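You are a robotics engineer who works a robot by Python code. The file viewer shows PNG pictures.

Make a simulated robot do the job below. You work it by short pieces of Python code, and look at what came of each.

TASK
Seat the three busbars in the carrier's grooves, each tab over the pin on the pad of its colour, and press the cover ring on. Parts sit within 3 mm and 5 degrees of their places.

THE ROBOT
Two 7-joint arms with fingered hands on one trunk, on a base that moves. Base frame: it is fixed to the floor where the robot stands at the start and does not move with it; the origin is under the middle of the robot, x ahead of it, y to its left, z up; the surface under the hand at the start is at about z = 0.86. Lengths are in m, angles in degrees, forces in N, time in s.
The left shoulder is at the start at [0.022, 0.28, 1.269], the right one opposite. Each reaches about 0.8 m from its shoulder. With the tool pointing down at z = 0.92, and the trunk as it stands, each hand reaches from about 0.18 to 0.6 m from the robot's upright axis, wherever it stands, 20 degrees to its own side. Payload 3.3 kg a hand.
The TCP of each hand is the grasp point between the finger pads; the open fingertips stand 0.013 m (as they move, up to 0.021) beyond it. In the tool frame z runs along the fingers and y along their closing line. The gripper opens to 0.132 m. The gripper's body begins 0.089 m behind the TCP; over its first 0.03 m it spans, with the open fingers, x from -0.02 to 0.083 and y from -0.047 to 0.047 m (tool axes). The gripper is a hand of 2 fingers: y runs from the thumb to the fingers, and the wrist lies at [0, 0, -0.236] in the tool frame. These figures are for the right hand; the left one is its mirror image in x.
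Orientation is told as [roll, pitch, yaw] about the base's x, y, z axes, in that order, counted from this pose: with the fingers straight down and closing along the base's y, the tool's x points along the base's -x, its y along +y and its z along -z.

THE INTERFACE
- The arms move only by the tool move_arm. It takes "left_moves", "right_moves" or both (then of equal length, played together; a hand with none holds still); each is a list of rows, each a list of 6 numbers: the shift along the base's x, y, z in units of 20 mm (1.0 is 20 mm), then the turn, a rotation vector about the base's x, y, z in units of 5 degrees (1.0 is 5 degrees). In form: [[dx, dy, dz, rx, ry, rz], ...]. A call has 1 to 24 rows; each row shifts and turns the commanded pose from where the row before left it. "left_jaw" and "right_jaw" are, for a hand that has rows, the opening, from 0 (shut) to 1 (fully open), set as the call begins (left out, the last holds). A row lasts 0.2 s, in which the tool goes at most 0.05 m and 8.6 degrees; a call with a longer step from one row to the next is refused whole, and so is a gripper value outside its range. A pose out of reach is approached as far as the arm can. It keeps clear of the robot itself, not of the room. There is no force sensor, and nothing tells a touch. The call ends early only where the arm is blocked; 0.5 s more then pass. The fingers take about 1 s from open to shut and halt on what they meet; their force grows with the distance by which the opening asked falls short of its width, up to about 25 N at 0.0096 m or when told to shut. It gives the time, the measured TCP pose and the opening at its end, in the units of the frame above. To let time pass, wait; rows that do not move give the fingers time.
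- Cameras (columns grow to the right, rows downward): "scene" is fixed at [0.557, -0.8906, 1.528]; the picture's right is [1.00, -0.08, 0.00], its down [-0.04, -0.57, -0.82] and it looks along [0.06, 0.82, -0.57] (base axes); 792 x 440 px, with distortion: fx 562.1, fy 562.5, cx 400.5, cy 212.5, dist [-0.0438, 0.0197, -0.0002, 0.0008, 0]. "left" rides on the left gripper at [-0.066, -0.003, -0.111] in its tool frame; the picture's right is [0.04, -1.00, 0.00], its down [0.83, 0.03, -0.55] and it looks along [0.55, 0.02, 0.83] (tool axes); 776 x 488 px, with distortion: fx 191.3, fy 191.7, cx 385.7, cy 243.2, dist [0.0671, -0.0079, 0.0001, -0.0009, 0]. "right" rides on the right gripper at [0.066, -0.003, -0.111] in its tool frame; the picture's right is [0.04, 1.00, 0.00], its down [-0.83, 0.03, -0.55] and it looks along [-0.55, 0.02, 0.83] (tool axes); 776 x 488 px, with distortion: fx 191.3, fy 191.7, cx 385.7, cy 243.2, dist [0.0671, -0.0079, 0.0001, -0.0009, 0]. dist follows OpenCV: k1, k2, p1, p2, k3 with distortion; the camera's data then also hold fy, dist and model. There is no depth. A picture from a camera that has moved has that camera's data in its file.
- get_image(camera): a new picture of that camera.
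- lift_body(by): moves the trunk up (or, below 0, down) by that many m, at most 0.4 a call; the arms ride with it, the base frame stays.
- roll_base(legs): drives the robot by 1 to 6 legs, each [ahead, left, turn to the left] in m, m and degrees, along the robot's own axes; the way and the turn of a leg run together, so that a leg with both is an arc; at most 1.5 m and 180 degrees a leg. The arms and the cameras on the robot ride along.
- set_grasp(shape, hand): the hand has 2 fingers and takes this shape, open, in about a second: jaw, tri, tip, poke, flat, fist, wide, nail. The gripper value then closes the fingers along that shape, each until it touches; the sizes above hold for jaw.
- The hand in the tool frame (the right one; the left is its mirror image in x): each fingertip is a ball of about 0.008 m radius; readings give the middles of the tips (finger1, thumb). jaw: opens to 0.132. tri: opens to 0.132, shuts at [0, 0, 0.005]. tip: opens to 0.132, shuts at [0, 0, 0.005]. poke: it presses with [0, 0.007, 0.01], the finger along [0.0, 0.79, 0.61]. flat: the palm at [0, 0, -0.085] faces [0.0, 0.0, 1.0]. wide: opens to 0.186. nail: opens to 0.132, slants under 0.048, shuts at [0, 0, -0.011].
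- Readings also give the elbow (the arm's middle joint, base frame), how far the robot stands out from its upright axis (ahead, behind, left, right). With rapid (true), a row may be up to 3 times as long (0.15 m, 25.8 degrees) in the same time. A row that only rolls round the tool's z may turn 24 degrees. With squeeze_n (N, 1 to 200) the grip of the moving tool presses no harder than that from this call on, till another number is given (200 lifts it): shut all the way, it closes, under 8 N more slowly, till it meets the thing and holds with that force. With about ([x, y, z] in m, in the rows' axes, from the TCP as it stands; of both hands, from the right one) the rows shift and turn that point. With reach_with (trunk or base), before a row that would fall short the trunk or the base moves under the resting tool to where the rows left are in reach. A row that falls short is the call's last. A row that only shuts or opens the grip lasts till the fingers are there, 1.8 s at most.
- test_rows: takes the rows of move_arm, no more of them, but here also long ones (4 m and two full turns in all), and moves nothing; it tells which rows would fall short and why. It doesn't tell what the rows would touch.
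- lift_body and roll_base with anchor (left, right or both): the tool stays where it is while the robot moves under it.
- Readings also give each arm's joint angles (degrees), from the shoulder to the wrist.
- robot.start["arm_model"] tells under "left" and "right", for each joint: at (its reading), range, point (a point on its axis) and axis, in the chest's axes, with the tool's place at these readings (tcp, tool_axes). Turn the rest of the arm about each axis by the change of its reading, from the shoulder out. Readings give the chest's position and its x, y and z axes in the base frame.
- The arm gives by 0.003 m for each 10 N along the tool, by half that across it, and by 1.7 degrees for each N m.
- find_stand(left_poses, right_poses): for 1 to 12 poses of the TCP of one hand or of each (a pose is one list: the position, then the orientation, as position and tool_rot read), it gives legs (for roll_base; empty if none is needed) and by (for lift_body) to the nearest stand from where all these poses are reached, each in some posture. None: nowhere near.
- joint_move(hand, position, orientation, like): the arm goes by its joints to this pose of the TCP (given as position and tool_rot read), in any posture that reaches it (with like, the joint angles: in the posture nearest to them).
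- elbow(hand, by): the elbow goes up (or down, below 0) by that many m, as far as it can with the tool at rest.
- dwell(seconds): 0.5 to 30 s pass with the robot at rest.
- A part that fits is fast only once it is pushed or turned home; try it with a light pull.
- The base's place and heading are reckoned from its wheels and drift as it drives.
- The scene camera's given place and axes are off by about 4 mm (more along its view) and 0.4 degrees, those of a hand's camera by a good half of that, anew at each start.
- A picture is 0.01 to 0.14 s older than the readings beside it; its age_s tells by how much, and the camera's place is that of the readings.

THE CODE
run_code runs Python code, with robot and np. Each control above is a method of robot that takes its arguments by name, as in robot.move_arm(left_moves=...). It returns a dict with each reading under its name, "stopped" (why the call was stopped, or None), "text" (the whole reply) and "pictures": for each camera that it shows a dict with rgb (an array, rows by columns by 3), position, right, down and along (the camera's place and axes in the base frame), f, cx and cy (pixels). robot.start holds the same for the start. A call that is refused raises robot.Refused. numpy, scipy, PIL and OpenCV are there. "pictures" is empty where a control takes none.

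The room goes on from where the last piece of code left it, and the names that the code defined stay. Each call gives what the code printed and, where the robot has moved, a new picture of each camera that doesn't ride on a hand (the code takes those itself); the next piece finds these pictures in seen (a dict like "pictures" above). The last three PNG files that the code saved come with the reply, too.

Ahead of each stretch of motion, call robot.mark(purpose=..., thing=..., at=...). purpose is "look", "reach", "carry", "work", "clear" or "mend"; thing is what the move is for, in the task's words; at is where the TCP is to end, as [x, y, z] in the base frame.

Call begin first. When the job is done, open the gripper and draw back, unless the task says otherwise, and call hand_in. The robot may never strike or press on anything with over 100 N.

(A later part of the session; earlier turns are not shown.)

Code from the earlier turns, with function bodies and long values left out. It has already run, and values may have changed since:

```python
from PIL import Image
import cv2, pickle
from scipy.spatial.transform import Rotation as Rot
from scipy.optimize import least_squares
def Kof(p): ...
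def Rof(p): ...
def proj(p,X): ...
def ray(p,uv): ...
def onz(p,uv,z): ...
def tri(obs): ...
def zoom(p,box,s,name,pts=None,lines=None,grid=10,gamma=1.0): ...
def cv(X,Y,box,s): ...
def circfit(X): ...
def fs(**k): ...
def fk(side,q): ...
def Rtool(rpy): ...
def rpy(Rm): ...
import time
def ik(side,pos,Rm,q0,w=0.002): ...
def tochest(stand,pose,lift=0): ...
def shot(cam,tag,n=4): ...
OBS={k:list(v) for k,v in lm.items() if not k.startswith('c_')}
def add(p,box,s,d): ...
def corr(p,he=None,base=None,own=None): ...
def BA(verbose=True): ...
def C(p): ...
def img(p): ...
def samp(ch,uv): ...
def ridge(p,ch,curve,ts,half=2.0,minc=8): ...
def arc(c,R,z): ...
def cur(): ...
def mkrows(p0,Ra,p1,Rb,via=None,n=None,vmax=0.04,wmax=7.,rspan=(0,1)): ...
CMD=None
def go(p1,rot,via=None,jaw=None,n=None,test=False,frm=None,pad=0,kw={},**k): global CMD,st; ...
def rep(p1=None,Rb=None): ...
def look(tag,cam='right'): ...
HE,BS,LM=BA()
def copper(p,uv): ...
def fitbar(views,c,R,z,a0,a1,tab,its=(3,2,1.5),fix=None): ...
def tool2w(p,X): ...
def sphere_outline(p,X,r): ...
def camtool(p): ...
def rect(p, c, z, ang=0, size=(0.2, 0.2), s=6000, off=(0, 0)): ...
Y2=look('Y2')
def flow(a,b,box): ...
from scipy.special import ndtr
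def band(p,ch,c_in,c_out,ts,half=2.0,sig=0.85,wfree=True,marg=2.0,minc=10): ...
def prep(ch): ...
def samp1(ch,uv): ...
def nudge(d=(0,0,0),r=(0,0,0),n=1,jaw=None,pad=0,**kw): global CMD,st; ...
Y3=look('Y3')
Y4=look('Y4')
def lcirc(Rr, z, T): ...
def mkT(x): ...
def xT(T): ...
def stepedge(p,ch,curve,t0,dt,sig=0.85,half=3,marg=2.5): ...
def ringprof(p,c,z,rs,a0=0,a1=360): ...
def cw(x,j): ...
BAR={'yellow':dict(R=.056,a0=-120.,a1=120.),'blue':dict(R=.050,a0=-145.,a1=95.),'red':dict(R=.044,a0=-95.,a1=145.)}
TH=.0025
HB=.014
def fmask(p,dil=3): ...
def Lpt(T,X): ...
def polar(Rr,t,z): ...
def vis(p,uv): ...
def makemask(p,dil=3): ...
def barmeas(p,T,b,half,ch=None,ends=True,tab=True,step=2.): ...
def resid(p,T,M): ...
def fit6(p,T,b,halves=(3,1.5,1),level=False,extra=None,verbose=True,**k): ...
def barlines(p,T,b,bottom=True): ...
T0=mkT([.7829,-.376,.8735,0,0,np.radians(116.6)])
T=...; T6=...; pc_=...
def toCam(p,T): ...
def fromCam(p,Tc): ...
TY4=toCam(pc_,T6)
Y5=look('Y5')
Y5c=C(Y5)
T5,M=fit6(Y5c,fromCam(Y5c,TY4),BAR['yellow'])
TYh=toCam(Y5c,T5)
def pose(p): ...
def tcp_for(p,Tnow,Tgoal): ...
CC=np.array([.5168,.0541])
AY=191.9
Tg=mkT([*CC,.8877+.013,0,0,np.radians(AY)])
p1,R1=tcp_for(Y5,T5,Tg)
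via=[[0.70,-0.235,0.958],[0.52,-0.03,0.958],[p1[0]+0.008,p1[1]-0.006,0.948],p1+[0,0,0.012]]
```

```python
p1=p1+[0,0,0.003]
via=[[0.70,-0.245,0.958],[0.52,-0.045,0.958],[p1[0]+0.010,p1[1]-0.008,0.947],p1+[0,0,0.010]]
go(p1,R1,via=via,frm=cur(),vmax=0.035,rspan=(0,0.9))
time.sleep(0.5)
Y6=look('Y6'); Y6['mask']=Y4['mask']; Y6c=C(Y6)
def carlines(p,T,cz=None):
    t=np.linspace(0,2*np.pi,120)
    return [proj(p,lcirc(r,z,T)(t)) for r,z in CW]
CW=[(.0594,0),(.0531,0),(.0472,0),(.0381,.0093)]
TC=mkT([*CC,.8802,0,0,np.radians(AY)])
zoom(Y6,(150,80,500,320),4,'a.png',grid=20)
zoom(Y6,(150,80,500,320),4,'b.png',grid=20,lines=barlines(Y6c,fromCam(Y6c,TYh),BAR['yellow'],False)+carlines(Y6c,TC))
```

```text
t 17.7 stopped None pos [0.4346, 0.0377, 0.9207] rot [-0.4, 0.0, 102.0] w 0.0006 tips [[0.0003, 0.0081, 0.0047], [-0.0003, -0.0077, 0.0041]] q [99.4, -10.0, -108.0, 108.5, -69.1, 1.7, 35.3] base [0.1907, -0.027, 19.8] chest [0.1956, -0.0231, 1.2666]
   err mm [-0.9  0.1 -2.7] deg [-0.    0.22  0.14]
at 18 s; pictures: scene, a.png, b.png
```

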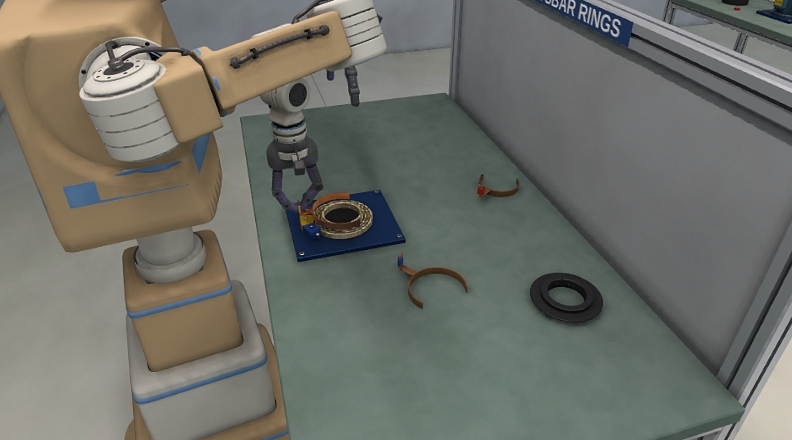

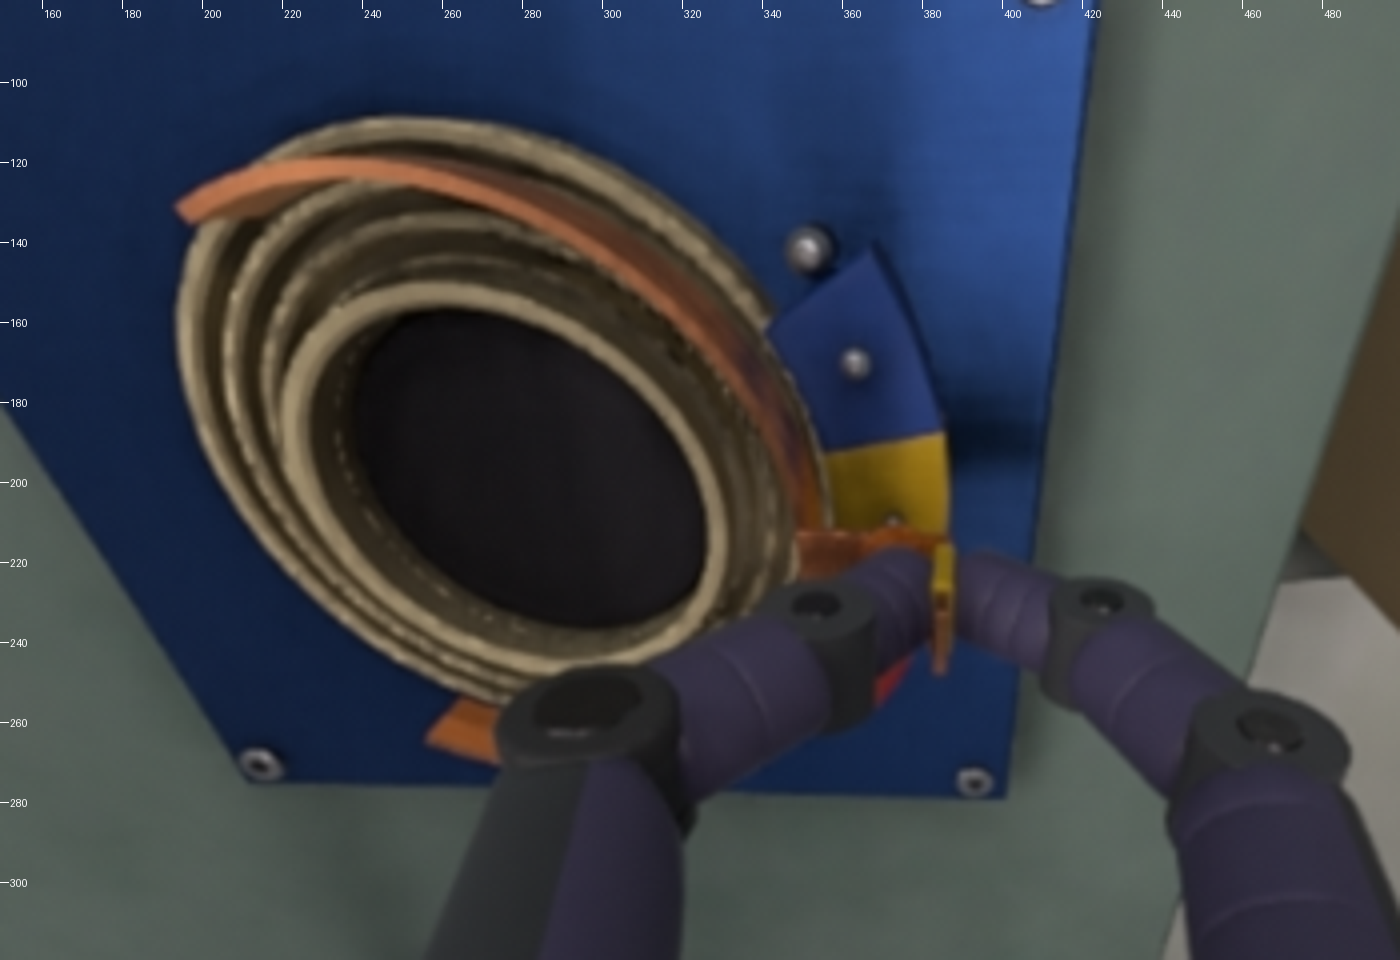

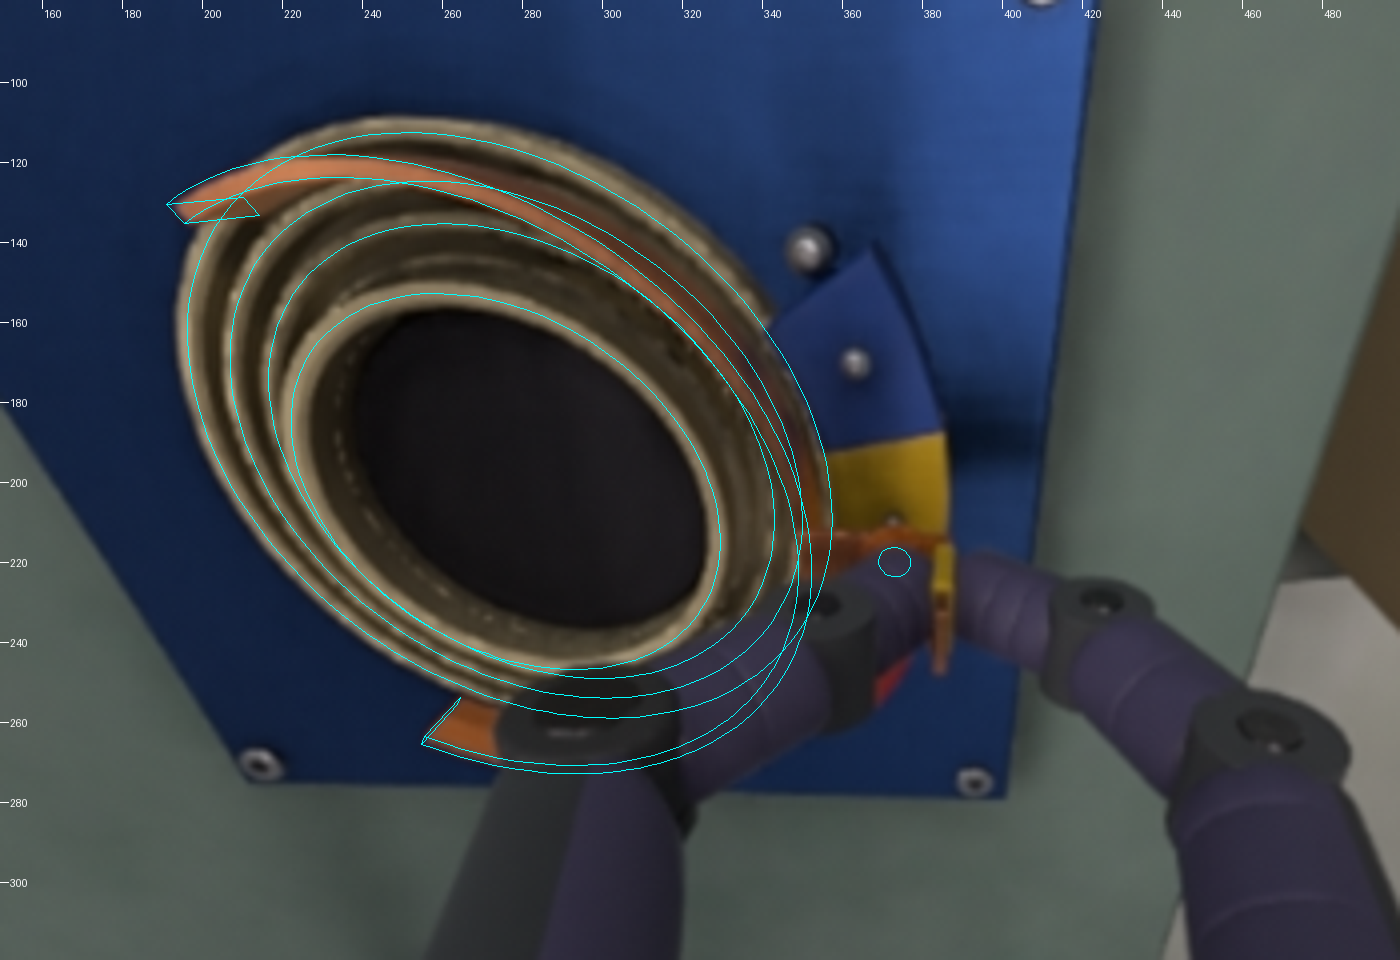

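```python
zoom(Y6,(185,100,295,190),13,'a.png',grid=10)
zoom(Y6,(290,125,400,240),11,'b.png',grid=10)
I=img(Y6); cc=I[...,0]-1.1*I[...,1]
q=dict(rgb=np.repeat(np.clip((cc+30)*2.4,0,255)[...,None],3,2).astype(np.uint8))
zoom(q,(180,100,400,285),6,'c.png')
```

```text
at 18 s; pictures: a.png, b.png, c.png
```

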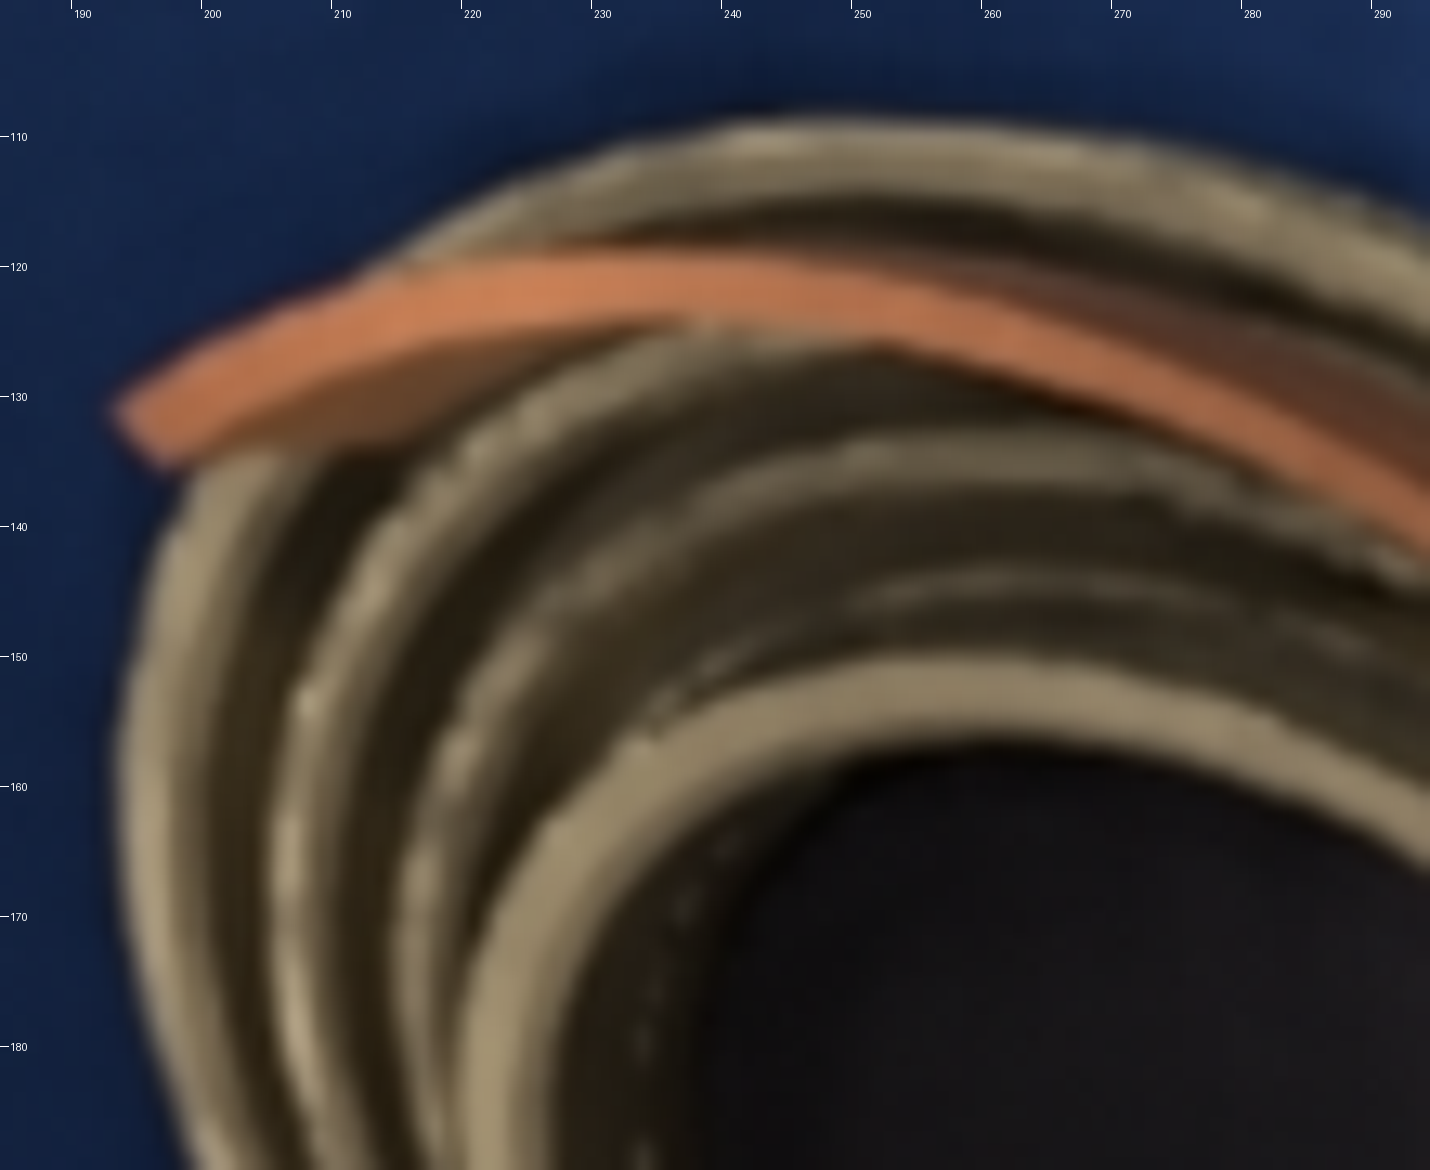

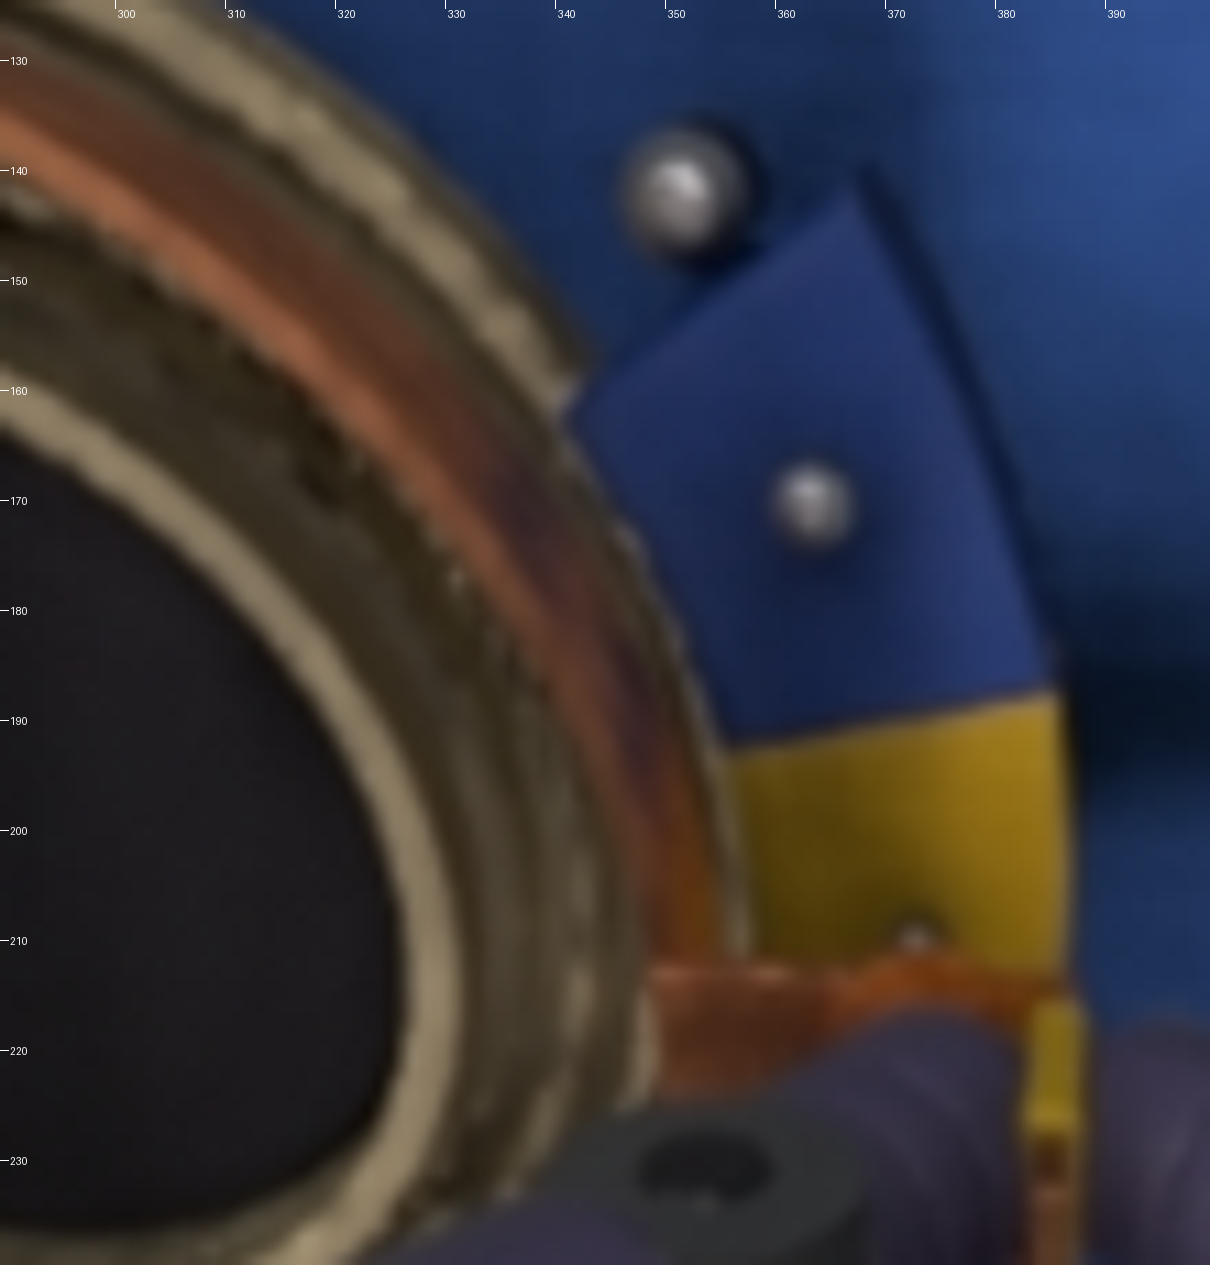

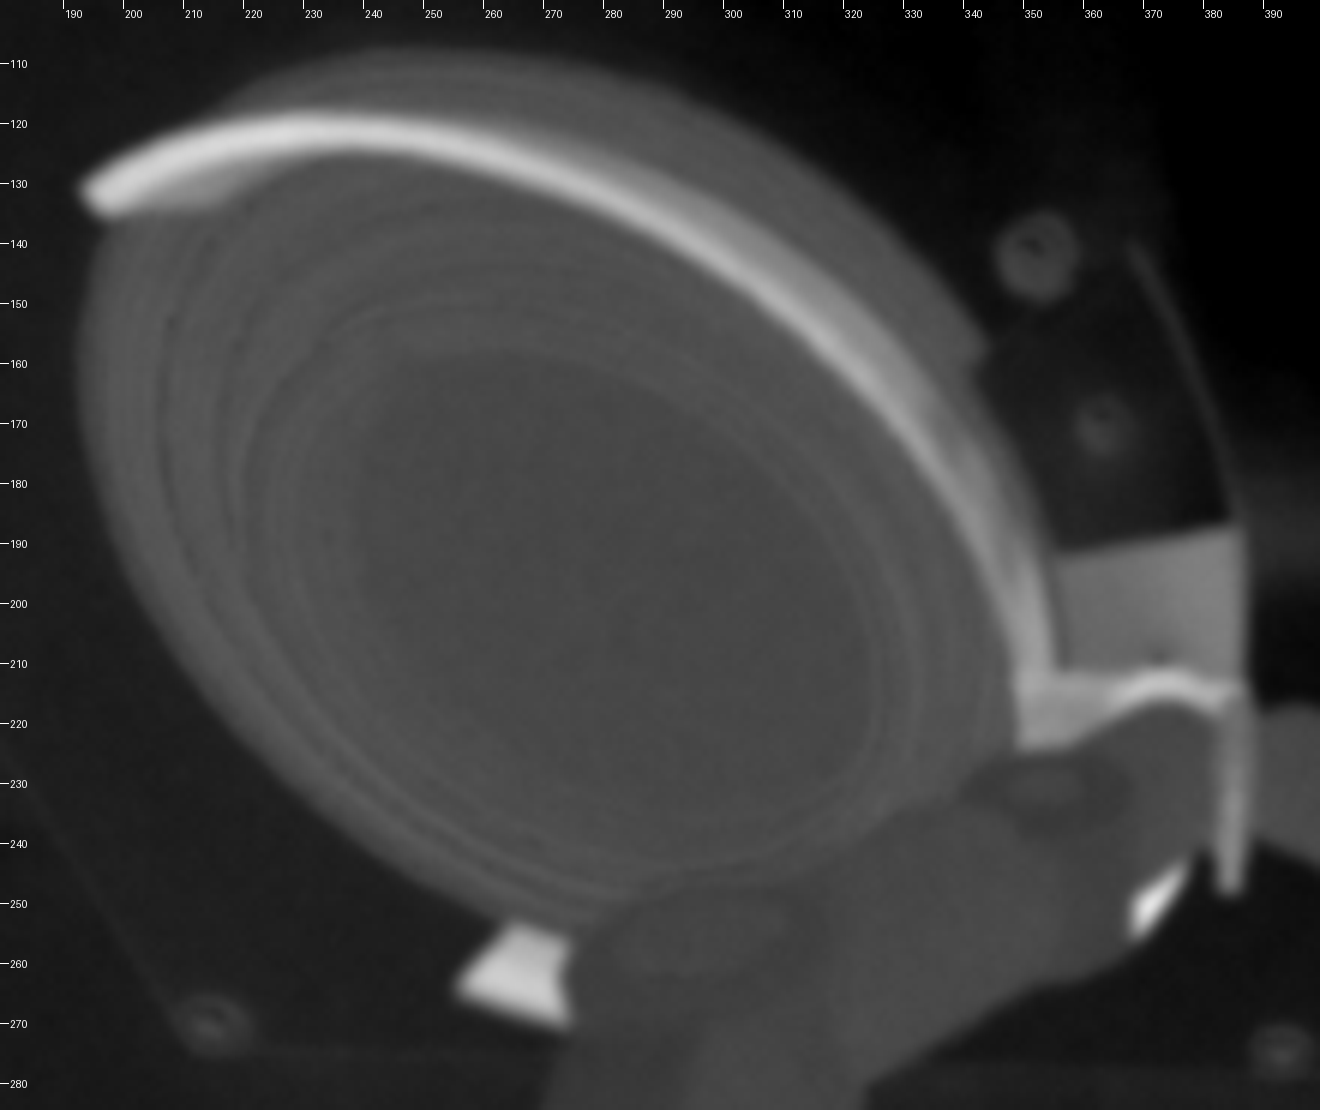

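```python
def blob(p,uv,r=2.5,dark=True):
    I=img(p).mean(2); x,y=uv
    for _ in range(10):
        X,Y=np.meshgrid(np.arange(-r,r+.01,.25),np.arange(-r,r+.01,.25)); m=X*X+Y*Y<=r*r
        v=samp(I,np.c_[x+X[m],y+Y[m]]); w=(np.percentile(v,60)-v) if dark else (v-np.percentile(v,40)); w=np.clip(w,0,None)
        x+=(w*X[m]).sum()/w.sum(); y+=(w*Y[m]).sum()/w.sum()
    return np.array([x,y])
ims=[]
for k in ['bolt_nr','bolt_nl','bolt_fl','bolt_fr']:
    u=proj(Y6c,LM[k])[0]; print(k,u.round(1))
    if 10<u[0]<766 and 10<u[1]<478:
        b=blob(Y6,u); print('   ',b.round(2)); x0,y0=int(u[0])-14,int(u[1])-14
        ims.append(zoom(Y6,(x0,y0,x0+28,y0+28),14,None,pts=[b],grid=5))
im=Image.new('RGB',(400*len(ims),400)); [im.paste(a,(400*i,0)) for i,a in enumerate(ims)]; im.save('a.png')
for k in ['pin_b','pin_y','post_b','pad_yb','pad_bo']: print(k,proj(Y6c,LM[k])[0].round(1))
```

```text
bolt_nr [410.5  70. ]
    [411.39  68.32]
bolt_nl [393.4 275.1]
    [393.4  275.77]
bolt_fl [215.2 271.2]
    [214.2  271.21]
bolt_fr [64.6 38.9]
    [62.16 35.62]
pin_b [363.2 170.4]
pin_y [373.  211.8]
post_b [351.3 142.7]
pad_yb [385.1 187.5]
pad_bo [366.5 142.7]
at 18 s; pictures: a.png
```

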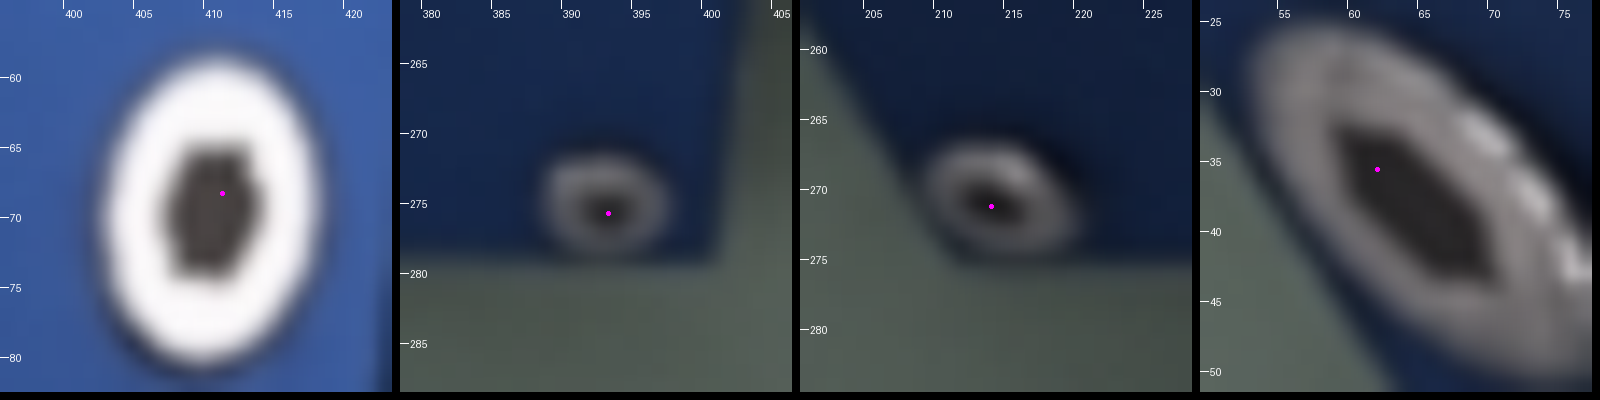

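```python
def boltc(p,u):
    """centre of the dark socket of a bolt near u"""
    I=img(p)[...,0]; s=8; r=12
    X,Y=np.meshgrid(np.arange(-r,r,1/s),np.arange(-r,r,1/s)); v=samp(I,np.stack([u[0]+X,u[1]+Y],-1))
    near=X*X+Y*Y<=2.0**2; k=np.unravel_index(np.where(near,v,999).argmin(),v.shape); lo=v[k]
    from scipy.ndimage import label
    best=None
    for th in np.arange(lo+3,255,1.5):
        lab,_=label(v<th); m=lab==lab[k]
        if m[0].any() or m[-1].any() or m[:,0].any() or m[:,-1].any(): break
        best=th
    if best is None: return None
    lab,_=label(v<lo+(best-lo)*.55); m=lab==lab[k]
    return np.array([u[0]+X[m].mean(),u[1]+Y[m].mean()])
for k in ['bolt_nr','bolt_nl','bolt_fl','bolt_fr']:
    b=boltc(Y6,proj(Y6c,LM[k])[0]); print(k,b); OBS[k].append((Y6,b))
add(Y6,(290,125),11,{'pin_b':(812,503),'post_b':(682,192),'pad_yb':(1056,692),'pad_bo':(857,190)})
HE,BS,LM=BA()
Y6c=C(Y6)
```

```text
bolt_nr [410.67032297  69.67122084]
bolt_nl [393.37866782 275.69444505]
bolt_fl [214.21263603 271.19956425]
bolt_fr [64.78619512 38.18501802]
scene [-0.1 -0.4  3. ] [0.35 0.38 0.24]
left [ 1.2  0.9 -0.1] [-0.22 -0.04  0.01]
right [-0.1  0.6  0.9] [-0.23  0.14  0.08]
0 [-0.4  0.1] -0.26
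left 0 rms 0.12 max 0.22 [-0. -0.  0.] [ 0.   -0.01 -0.  ]
scene 0 rms 0.18 max 0.37 [-0. -0.  0.] [0.01 0.01 0.01]
right 0 rms 0.21 max 0.5 [-0.   0.2 -0.3] [-0.09 -0.03 -0.01]
right A rms 0.19 max 0.83 [ 0.  -0.2  0.2] [0.03 0.04 0.06]
left A rms 0.17 max 0.39 [ 0.1  0.  -0. ] [-0.02  0.01  0.  ]
right Y6 rms 0.13 max 0.29 [-0.  -0.   0.1] [ 0.05  0.01 -0.03]
right Y1 rms 0.13 max 0.25 [0.  0.1 0.1] [-0.02 -0.02 -0.01]
bolt_nl [0.4055 0.1179 0.8722]
bolt_nr [ 0.4413 -0.0491  0.8721]
bolt_fr [ 0.6274 -0.0089  0.8721]
pin_r [0.4454 0.0706 0.8906]
pin_y [0.4451 0.039  0.8905]
pin_b [0.4583 0.0099 0.8906]
post_b [ 0.4699 -0.0037  0.8813]
pad_ry [0.4321 0.0551 0.8875]
pad_yb [0.4401 0.0186 0.8875]
pad_bo [ 0.4592 -0.0073  0.8874]
bolt_fl [0.5919 0.1574 0.8721]
pad_ro [0.4386 0.0875 0.8874]
post_r [0.4501 0.0874 0.8811]
y_e1 [ 0.6739 -0.4259  0.8714]
y_e2 [ 0.7592 -0.3788  0.8714]
b_e1 [ 0.6512 -0.2009  0.8724]
b_e2 [ 0.7324 -0.1685  0.872 ]
b_hole [ 0.6282 -0.111   0.8754]
b_lug [ 0.6217 -0.1054  0.901 ]
at 18 s; pictures: none, as the robot has not moved
```

```python
def edges(p,ch,fn,ts,dvec,pol,half=1.5,sig=0.9,marg=2.0,minc=10):
    """step edges along the 3D curve fn(t); dvec(t) 3D direction across; pol: sign of the step along it"""
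    X=fn(ts); u=proj(p,X); tg=proj(p,fn(ts+1e-4))-u; tg/=np.linalg.norm(tg,axis=1)[:,None]
    nr=np.c_[-tg[:,1],tg[:,0]]; nr*=np.sign(((proj(p,X+1e-4*dvec(ts))-u)*nr).sum(1))[:,None]
    s=np.arange(-half-marg-.5,half+marg+.51,.2); ds=np.arange(-half,half+.001,.03); out=[]
    Wt=np.exp(-.5*((s[None]-ds[:,None])/(marg*.6))**2); A=ndtr((s[None]-ds[:,None])/sig)
    Am=A-(Wt*A).sum(1,keepdims=True)/Wt.sum(1,keepdims=True); den=(Wt*Am*Am).sum(1)
    for i in range(len(ts)):
        if not(5<u[i,0]<ch.shape[1]-6 and 5<u[i,1]<ch.shape[0]-6): continue
        v=sum(samp1(ch,u[i]+s[:,None]*nr[i]+a*tg[i]) for a in(-.7,0,.7))/3
        c=pol*(Wt*Am*v).sum(1)/den; k=c.argmax()
        if 0<k<len(ds)-1 and c[k]>minc: out.append((ts[i],*(u[i]+ds[k]*nr[i]),*nr[i],c[k]))
    return np.array(out).reshape(-1,6)
def radial(T): return lambda t: polar(1,t,0)@T[1].T
def barmask(p,T,b,dil=2):
    m=np.zeros(p['rgb'].shape[:2],np.uint8); t=np.radians(np.linspace(b['a0'],b['a1'],80))
    cs=[proj(p,lcirc(b['R']+s*TH/2,z,T)(t)) for s in(-1,1) for z in(0,-HB)]
    for i in range(len(t)-1):
        h=cv2.convexHull(np.round(np.array([c[j] for c in cs for j in(i,i+1)])).astype(np.int32)); cv2.fillConvexPoly(m,h,1)
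    h=cv2.convexHull(np.round(proj(p,Lpt(T,[[x,y,z] for x in(b['R']-.001,.085) for y in(-.008,.008) for z in(0,.002)]))).astype(np.int32)); cv2.fillConvexPoly(m,h,1)
    return cv2.dilate(m,np.ones((2*dil+1,2*dil+1),np.uint8))>0
Tb=fromCam(Y6c,TYh); occ=barmask(Y6c,Tb,BAR['yellow'],3)|Y6['mask']
TC=mkT([.5166,.0541,.8802,0,0,np.radians(AY)])
chR=prep(img(Y6)[...,0])
def free(uv,occ): u=np.clip(np.round(uv).astype(int),0,[775,487]); return ~occ[u[:,1],u[:,0]]
ts=np.radians(np.arange(0,360,3.))
for nm,r0,z0,pol in [('hub_o',.0397,.0093,-1),('hub_i',.0365,.0093,1),('out_o',.061,0,-1),('out_i',.058,0,1),('w2_o',.054,0,-1),('w2_i',.052,0,1),('w3_o',.048,0,-1),('w3_i',.046,0,1)]:
    fn=lcirc(r0,z0,TC); t=ts[free(proj(Y6c,fn(ts)),occ)]
    E=edges(Y6c,chR,fn,t,radial(TC),pol,half=2,minc=25)
    X=onz(Y6c,E[:,1:3],TC[0][2]+z0); rr=np.hypot(*(X[:,:2]-TC[0][:2]).T)*1000; a=np.degrees(E[:,0])
    print(nm,' '.join('%5.1f'%np.median(rr[(a>=k)&(a<k+30)]) if ((a>=k)&(a<k+30)).sum()>2 else '    -' for k in range(0,360,30)))
print('camera in carrier frame',((Y6c['position']-TC[0])@TC[1]).round(4))
```

```text
hub_o  39.4  39.5  39.5  39.4  39.4  39.7  39.4  39.3  39.6     -     -  39.4
hub_i  36.0  36.1  36.2  36.0  35.6     -  35.0  34.9  35.1     -  35.5  35.8
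out_o     -  61.1  61.5  61.0  60.6  60.6  60.8  61.1     -     -     -     -
out_i     -     -  58.1     -  57.2  57.6  57.0  57.2     -     -     -     -
w2_o     -     -     -     -  54.0  54.0  54.0  54.1  54.3     -     -     -
w2_i     -     -     -  52.2  51.4  51.6  51.1  51.4  51.4     -     -     -
w3_o     -     -     -  48.4  48.2  48.1  48.0  48.5  48.0     -     -  48.0
w3_i     -     -  46.1  46.1  46.1  46.2     -  43.9     -     -     -  45.4
camera in carrier frame [0.0806 0.0647 0.1521]
at 18 s; pictures: none, as the robot has not moved
```

```python
def chroma(p): I=img(p); return prep(I[...,0]-1.1*I[...,1])
def barmeas2(p,T,b,half,chs,occ=None,tab=True,body=None):
    chR,chC=chs; Rr=b['R']; M=[]; cl=(p['position']-T[0])@T[1]
    occ=p['mask'] if occ is None else occ
    ts=np.arange(b['a0']+3,b['a1']-2,2.); ts=np.radians(ts[np.abs(ts)>np.degrees(.0095/Rr)])
    face=(cl[0]*np.cos(ts)+cl[1]*np.sin(ts)-Rr)   # >0: outer face seen
    ok=free(proj(p,lcirc(Rr,0,T)(ts)),occ)
    # top band where the camera is on this side
    near=ok&(face>-0.045)
    B=band(p,chR,lcirc(Rr-TH/2,0,T),lcirc(Rr+TH/2,0,T),ts[near],half,wfree=False,minc=25)
    for q in B:
        if q[8]<0.06*q[7]+.5 and samp1(chC,q[None,1:3])[0]>15: M.append((polar(Rr,q[0],0)[0],q[1:3],q[3:5],1.,'band'))
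    # silhouettes of the top face in the copper channel
    for sg,sel in((-1,ok&(face>.004)),(1,ok&(face<-.008))):
        if sel.sum():
            E=edges(p,chC,lcirc(Rr+sg*TH/2,0,T),ts[sel],radial(T),-sg,half,sig=1.2,marg=2.2,minc=15)
            for q in E: M.append((polar(Rr+sg*TH/2,q[0],0)[0],q[1:3],q[3:5],.6,'sil_i' if sg<0 else 'sil_o'))
    for a,sg in((b['a0'],-1),(b['a1'],1)):
        t=np.radians(a); u0=proj(p,lcirc(Rr,0,T)(np.array([t])))
        if not free(u0,occ)[0]: continue
        tv=np.array([-np.sin(t),np.cos(t),0])*sg; dv=lambda s:np.tile(T[1]@tv,(len(s),1))
        if cl[0]*np.cos(t)+cl[1]*np.sin(t)-Rr>-.045:
            fn=lambda s:Lpt(T,np.c_[s*np.cos(t),s*np.sin(t),0*s]); E=edges(p,chC,fn,np.array([Rr-.0003,Rr,Rr+.0003]),dv,-1,half+1,sig=1.2)
            for q in E: M.append((polar(q[0],t,0)[0],q[1:3],q[3:5],1.,'end'))
        else:
            rr=Rr-TH/2 if (cl-polar(Rr,t,0)[0])@tv>0 and False else Rr
            fn=lambda s:Lpt(T,np.c_[0*s+rr*np.cos(t),0*s+rr*np.sin(t),s]); E=edges(p,chC,fn,np.arange(-.007,-.002,.001),dv,-1,half+1,sig=1.2)
            for q in E: M.append((polar(rr,t,q[0])[0],q[1:3],q[3:5],.5,'endv'))
    if tab:
        sg=np.sign(cl[1]); fn=lambda s:Lpt(T,np.c_[s,0*s+sg*.0062,0*s+.002]); dv=lambda s:np.tile(T[1][:,1]*sg,(len(s),1))
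    return M
def lugc(T): return Lpt(T,LUG)[0]
def fit6b(p,T,b,Tref=None,halves=(3,1.5,1),verbose=True,piv=.0001,**k):
    """Tref: earlier in-hand pose; the pinch point is kept near it"""
    x=xT(T); chs=(prep(img(p)[...,0]),chroma(p))
    for h in halves:
        M=barmeas2(p,mkT(x),b,h,chs,**k)
        def f(x):
            r=[resid(p,mkT(x),M)/.12]
            if Tref is not None: r.append((lugc(mkT(x))-lugc(Tref))/piv)
            return np.concatenate(r)
        s=least_squares(f,x,x_scale=[.001]*3+[.01]*3,loss='soft_l1',f_scale=1.5); x=s.x
    r=resid(p,mkT(x),M)/np.array([m[3] for m in M]); cov=np.linalg.pinv(s.jac.T@s.jac); kinds=np.array([m[4] for m in M])
    if verbose: print('fit',x[:3].round(4),np.degrees(x[3:]).round(2),'sd',(np.sqrt(np.diag(cov))*np.r_[[1000]*3,[57.3]*3]).round(2),{str(k):(int((kinds==k).sum()),float(r[kinds==k].mean().round(2)),float(r[kinds==k].std().round(2))) for k in np.unique(kinds)}, '' if Tref is None else ((lugc(mkT(x))-lugc(Tref))*1000).round(2))
    return mkT(x),M
LUG=np.array([.0823,0,.015])
Y5c=C(Y5); T5,_=fit6(Y5c,fromCam(Y5c,TYh),BAR['yellow']); T5b,_=fit6b(Y5c,T5,BAR['yellow'],T5)
Tb=fromCam(Y6c,toCam(Y5c,T5))
T6,M=fit6b(Y6c,Tb,BAR['yellow'],Tb); T6f,_=fit6b(Y6c,T6,BAR['yellow'],None)
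def rel(T,TCg,b):
    Rr=TCg[1].T@T[1]; t=TCg[1].T@(T[0]-TCg[0])
    a=np.radians(np.linspace(b['a0'],b['a1'],9)); X=t+polar(b['R'],a,-HB)@Rr.T
    print(' centre mm',(t*1000).round(2),'rot',Rot.from_matrix(Rr).as_euler('xyz',degrees=True).round(2),'\n  bottom radial err',((np.hypot(X[:,0],X[:,1])-b['R'])*1000).round(2),'\n  bottom z',(X[:,2]*1000).round(1),' hole',((t+Rr@[.073,0,0]-[.073,0,0])*1000).round(2))
rel(Tb,TC,BAR['yellow']);rel(T6,TC,BAR['yellow']);rel(T6f,TC,BAR['yellow'])
for k in('pin_r','pin_y','pin_b'): v=LM[k]-TC[0]; print(k,np.hypot(*v[:2]).round(4),np.degrees(np.arctan2(v[1],v[0])).round(2)+360)
print(np.degrees(np.arctan2(*((LM['bolt_nl']+LM['bolt_nr']-LM['bolt_fl']-LM['bolt_fr'])[1::-1])))+360)
zoom(Y6,(180,105,400,285),7,'a.png',lines=barlines(Y6c,T6,BAR['yellow']),pts=[m[1] for m in M])
```

```text
fit [ 0.7832 -0.3758  0.9236] [-2.0000e-02 -5.4000e-01  1.1681e+02] rms 0.07 n 67 sd [0.03 0.03 0.06 0.04 0.07 0.04] ends [np.float64(-0.03), np.float64(0.04)] tab -0.02
fit [ 0.7832 -0.3759  0.9238] [ -0.33  -0.39 116.82] sd [0.02 0.03 0.06 0.06 0.05 0.05] {'band': (54, -0.06, 0.07), 'end': (3, -0.04, 0.05), 'endv': (5, -0.03, 0.06), 'sil_i': (42, 0.18, 0.07), 'sil_o': (15, 0.03, 0.06)} [-0.05 -0.03  0.04]
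fit [0.5155 0.0547 0.9014] [   0.39   -0.69 -167.83] sd [0.05 0.02 0.07 0.07 0.06 0.07] {'band': (39, -0.02, 0.16), 'end': (3, -0.07, 0.0), 'endv': (5, -0.81, 0.04), 'sil_i': (42, 0.05, 0.19), 'sil_o': (14, -0.04, 0.17)} [ 0.04  0.19 -0.05]
fit [0.5159 0.0549 0.9008] [ 3.1000e-01 -3.0000e-02 -1.6801e+02] sd [0.12 0.05 0.18 0.09 0.15 0.08] {'band': (38, -0.03, 0.18), 'end': (3, -0.06, 0.01), 'endv': (5, -0.19, 0.06), 'sil_i': (42, 0.03, 0.21), 'sil_o': (14, -0.03, 0.16)} 
 centre mm [ 0.94 -0.64 21.83] rot [ 0.19 -0.27  0.2 ] 
  bottom radial err [ 0.03  0.61  1.03  1.17  1.01  0.58 -0.   -0.59 -1.02] 
  bottom z [7.5 7.6 7.8 8.  8.1 8.2 8.1 8.  7.9]  hole [ 0.94 -0.39 22.18]
 centre mm [ 0.98 -0.87 21.18] rot [ 0.39 -0.69  0.27] 
  bottom radial err [ 0.11  0.79  1.25  1.38  1.15  0.61 -0.09 -0.77 -1.24] 
  bottom z [6.5 6.8 7.2 7.6 7.9 8.  7.8 7.6 7.2]  hole [ 0.97 -0.53 22.06]
 centre mm [ 0.51 -0.95 20.58] rot [ 0.31 -0.03  0.09] 
  bottom radial err [ 0.5   0.87  1.01  0.89  0.52  0.02 -0.49 -0.87 -1.01] 
  bottom z [6.3 6.3 6.3 6.5 6.6 6.8 6.9 6.9 6.8]  hole [ 0.51 -0.83 20.61]
pin_r 0.0731 526.95
pin_y 0.0731 191.92
pin_b 0.0731 217.16
192.07345347134412
at 18 s; pictures: a.png
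```

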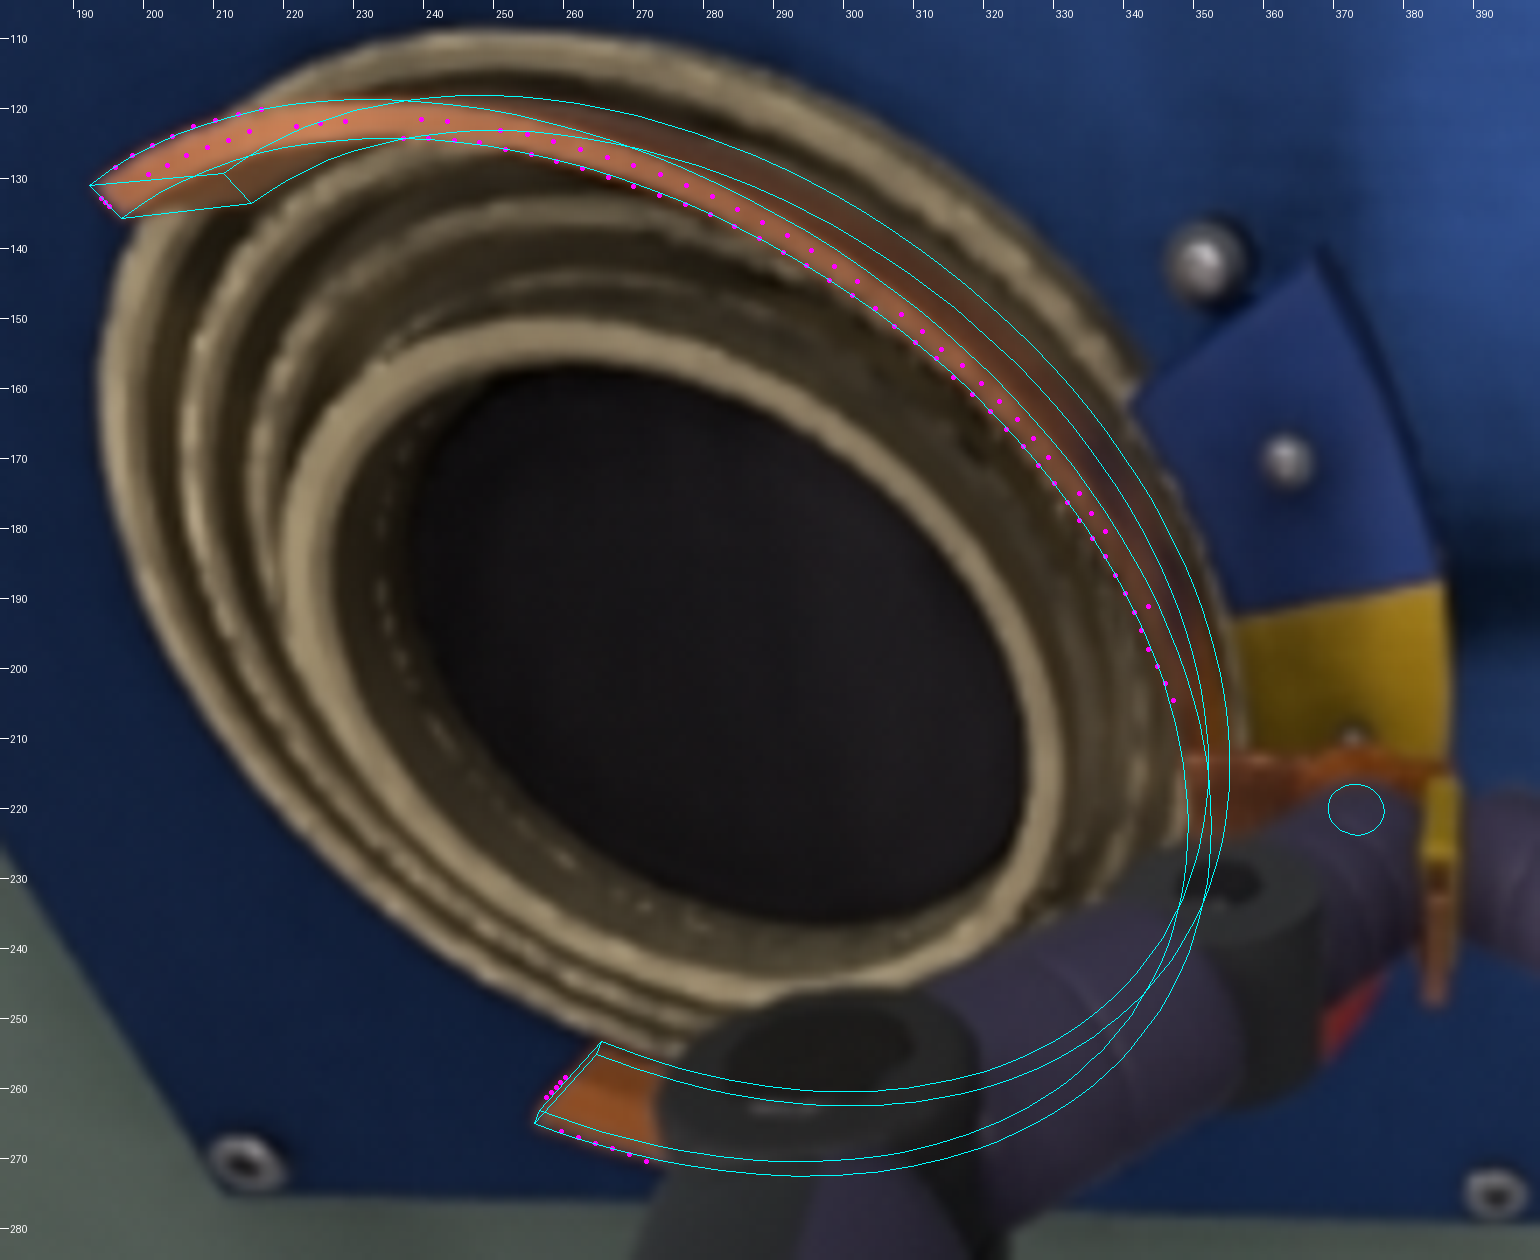

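```python
AY=192.0
TC=mkT([.5166,.0541,.8802,0,0,np.radians(AY)])
LMC={k:(LM[k]-TC[0])@TC[1] for k in LM if k[:3] in('bol','pin','pad','pos')}
def fitcar(p,T,occ,verbose=True,first=2.5,bolts=True):
    x=xT(T); chR=prep(img(p)[...,0]); ts=np.radians(np.arange(0,360,3.))
    for half in (first,1.2):
        T=mkT(x); M=[]; cl=(p['position']-T[0])@T[1]
        for r0,z0,pol,side in [(.03945,.0093,-1,0),(.03605,.0093,1,1),(.0608,0,-1,-1),(.05405,0,-1,-1)]:
            fn=lcirc(r0,z0,T); face=cl[0]*np.cos(ts)+cl[1]*np.sin(ts)-r0
            ok=free(proj(p,fn(ts)),occ)
            if side: ok&=face*side>0.0
            if r0==.05405: ok&=face>-.11
            if r0==.03945: ok&=face>-.11
            if ok.sum()==0: continue
            for q in edges(p,chR,fn,ts[ok],radial(T),pol,half,minc=40): M.append((polar(r0,q[0],z0)[0],q[1:3],q[3:5],1.,'r%.0f'%(r0*1000)))
        if bolts:
            for k in LMC:
                if k.startswith('bolt'):
                    u=proj(p,Lpt(T,LMC[k]))
                    if 14<u[0,0]<762 and 14<u[0,1]<474 and free(u,occ)[0]:
                        b=boltc(p,u[0])
                        if b is not None and np.linalg.norm(b-u[0])<half+3:
                            for n in([1.,0],[0,1.]): M.append((LMC[k],b,np.array(n),1.5,k))
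        f=lambda x: np.r_[resid(p,mkT(x),M)/.2,x[3:5]/np.radians(.15),((x[5]-np.radians(AY)+np.pi)%(2*np.pi)-np.pi)/np.radians(1.)]
        s=least_squares(f,x,x_scale=[.001]*3+[.01]*3,loss='soft_l1',f_scale=1.5); x=s.x
    r=resid(p,mkT(x),M)/np.array([m[3] for m in M]); kinds=np.array([m[4] for m in M])
    if verbose: print('car',x[:3].round(4),np.degrees(x[3:]).round(2),{str(k):(int((kinds==k).sum()),float(r[kinds==k].mean().round(2)),float(r[kinds==k].std().round(2))) for k in np.unique(kinds)})
    return mkT(x)
TC6=fitcar(Y6c,TC,occ); rel(T6,TC6,BAR['yellow'])
def correction(p,Tbar,Tcar,zb,ang=0,gain=1.):
    """nudge that centres the bar with its bottom zb above the walls"""
    Tg=(Lpt(Tcar,[0,0,zb+HB])[0],Tcar[1]@Rot.from_euler('z',ang,degrees=True).as_matrix())
    p1,R1=tcp_for(p,Tbar,Tg); t,Rt=pose(p)
    return p1-t,np.degrees(Rot.from_matrix(R1@Rt.T).as_rotvec())
Tm=mkT((2*xT(T6)+xT(T6f))/3)
d,r=correction(Y6,Tm,TC6,0.0018); print(d*1000,r)
Th=toCam(Y6c,T6); Thr=toCam(Y5c,T5)
nudge(d,r,n=2)
def assess(tag,name,ang=0,box=(180,95,400,285),save='a.png'):
    global Th
    p=look(tag); p['mask']=MASK; pc=C(p); b=BAR[name]
    Tb,M=fit6b(pc,fromCam(pc,Th),b,fromCam(pc,Thr),piv=.00015)
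    occ=barmask(pc,Tb,b,3)|p['mask']
    for nm in SEATED: occ|=barmask(pc,seatT(nm),BAR[nm],3)
    Tc=fitcar(pc,TC,occ)
    Tca=(Tc[0],Tc[1]@Rot.from_euler('z',ang,degrees=True).as_matrix())
    rel(Tb,Tca,b); Th=toCam(pc,Tb)
    D=Thr[1].T@Th[1]; print('  turned in hand',np.degrees(Rot.from_matrix(D).as_rotvec()).round(2))
    zoom(p,box,6,save,lines=barlines(pc,Tb,b,False)[:2]+carlines(pc,Tc)[3:])
    return p,Tb,Tc
ANG={'yellow':0,'blue':25,'red':-25}
def seatT(nm): return (TC[0]+[0,0,.0073],TC[1]@Rot.from_euler('z',ANG[nm],degrees=True).as_matrix())
SEATED=[];MASK=Y4['mask']
p,Tb,Tc=assess('Y7','yellow')
```

```text
car [0.5166 0.0541 0.8801] [-1.4000e-01 -6.0000e-02 -1.6802e+02] {'bolt_fl': (2, 0.08, 0.04), 'bolt_fr': (2, 0.43, 0.34), 'bolt_nl': (2, -0.05, 0.06), 'bolt_nr': (2, 0.12, 0.01), 'r36': (47, 0.08, 0.18), 'r39': (69, 0.06, 0.26), 'r54': (12, -0.09, 0.18), 'r61': (40, -0.06, 0.27)}
 centre mm [ 1.03 -0.95 21.24] rot [ 0.53 -0.63  0.19] 
  bottom radial err [ 0.13  0.83  1.3   1.43  1.19  0.62 -0.11 -0.81 -1.3 ] 
  bottom z [6.5 6.7 7.1 7.5 7.9 8.  8.  7.8 7.4]  hole [ 1.03 -0.71 22.05]
[ 0.91130802 -0.76328171 -5.83708812] [ 0.57867333 -0.29721632 -0.13228208]
t 18.5 stopped None pos [0.4382, 0.036, 0.9168] rot [-0.9, -0.2, 101.9] w 0.0006 tips [[0.0003, 0.0081, 0.0047], [-0.0003, -0.0077, 0.0041]] q [99.3, -10.2, -110.2, 108.6, -67.0, 0.4, 35.3] base [0.1907, -0.027, 19.8] chest [0.1947, -0.0236, 1.2697]
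   err mm [ 1.7 -0.8 -0.8] deg [-0.28  0.07  0.17]
fit [0.5174 0.0538 0.8966] [-3.0000e-02 -8.0000e-02 -1.6783e+02] sd [0.07 0.03 0.1  0.08 0.1  0.08] {'band': (42, -0.07, 0.13), 'end': (3, -0.07, 0.01), 'endv': (5, -0.62, 0.03), 'sil_i': (42, 0.19, 0.12), 'sil_o': (14, -0.05, 0.2)} [-0.    0.4  -0.19]
car [0.5164 0.0544 0.8801] [-2.2000e-01  3.0000e-02 -1.6799e+02] {'bolt_fl': (2, -0.12, 0.0), 'bolt_fr': (2, 0.46, 0.29), 'bolt_nl': (2, -0.01, 0.07), 'bolt_nr': (2, 0.06, 0.03), 'r36': (46, 0.04, 0.22), 'r39': (62, 0.03, 0.26), 'r54': (14, -0.09, 0.24), 'r61': (37, -0.01, 0.26)}
 centre mm [-0.93  0.75 16.48] rot [ 0.19 -0.11  0.16] 
  bottom radial err [-0.23 -0.79 -1.14 -1.18 -0.9  -0.37  0.25  0.8   1.15] 
  bottom z [2.3 2.3 2.4 2.5 2.6 2.7 2.7 2.7 2.6]  hole [-0.94  0.95 16.62]
  turned in hand [ 0.08 -0.35  0.  ]
at 18 s; pictures: scene, a.png
```

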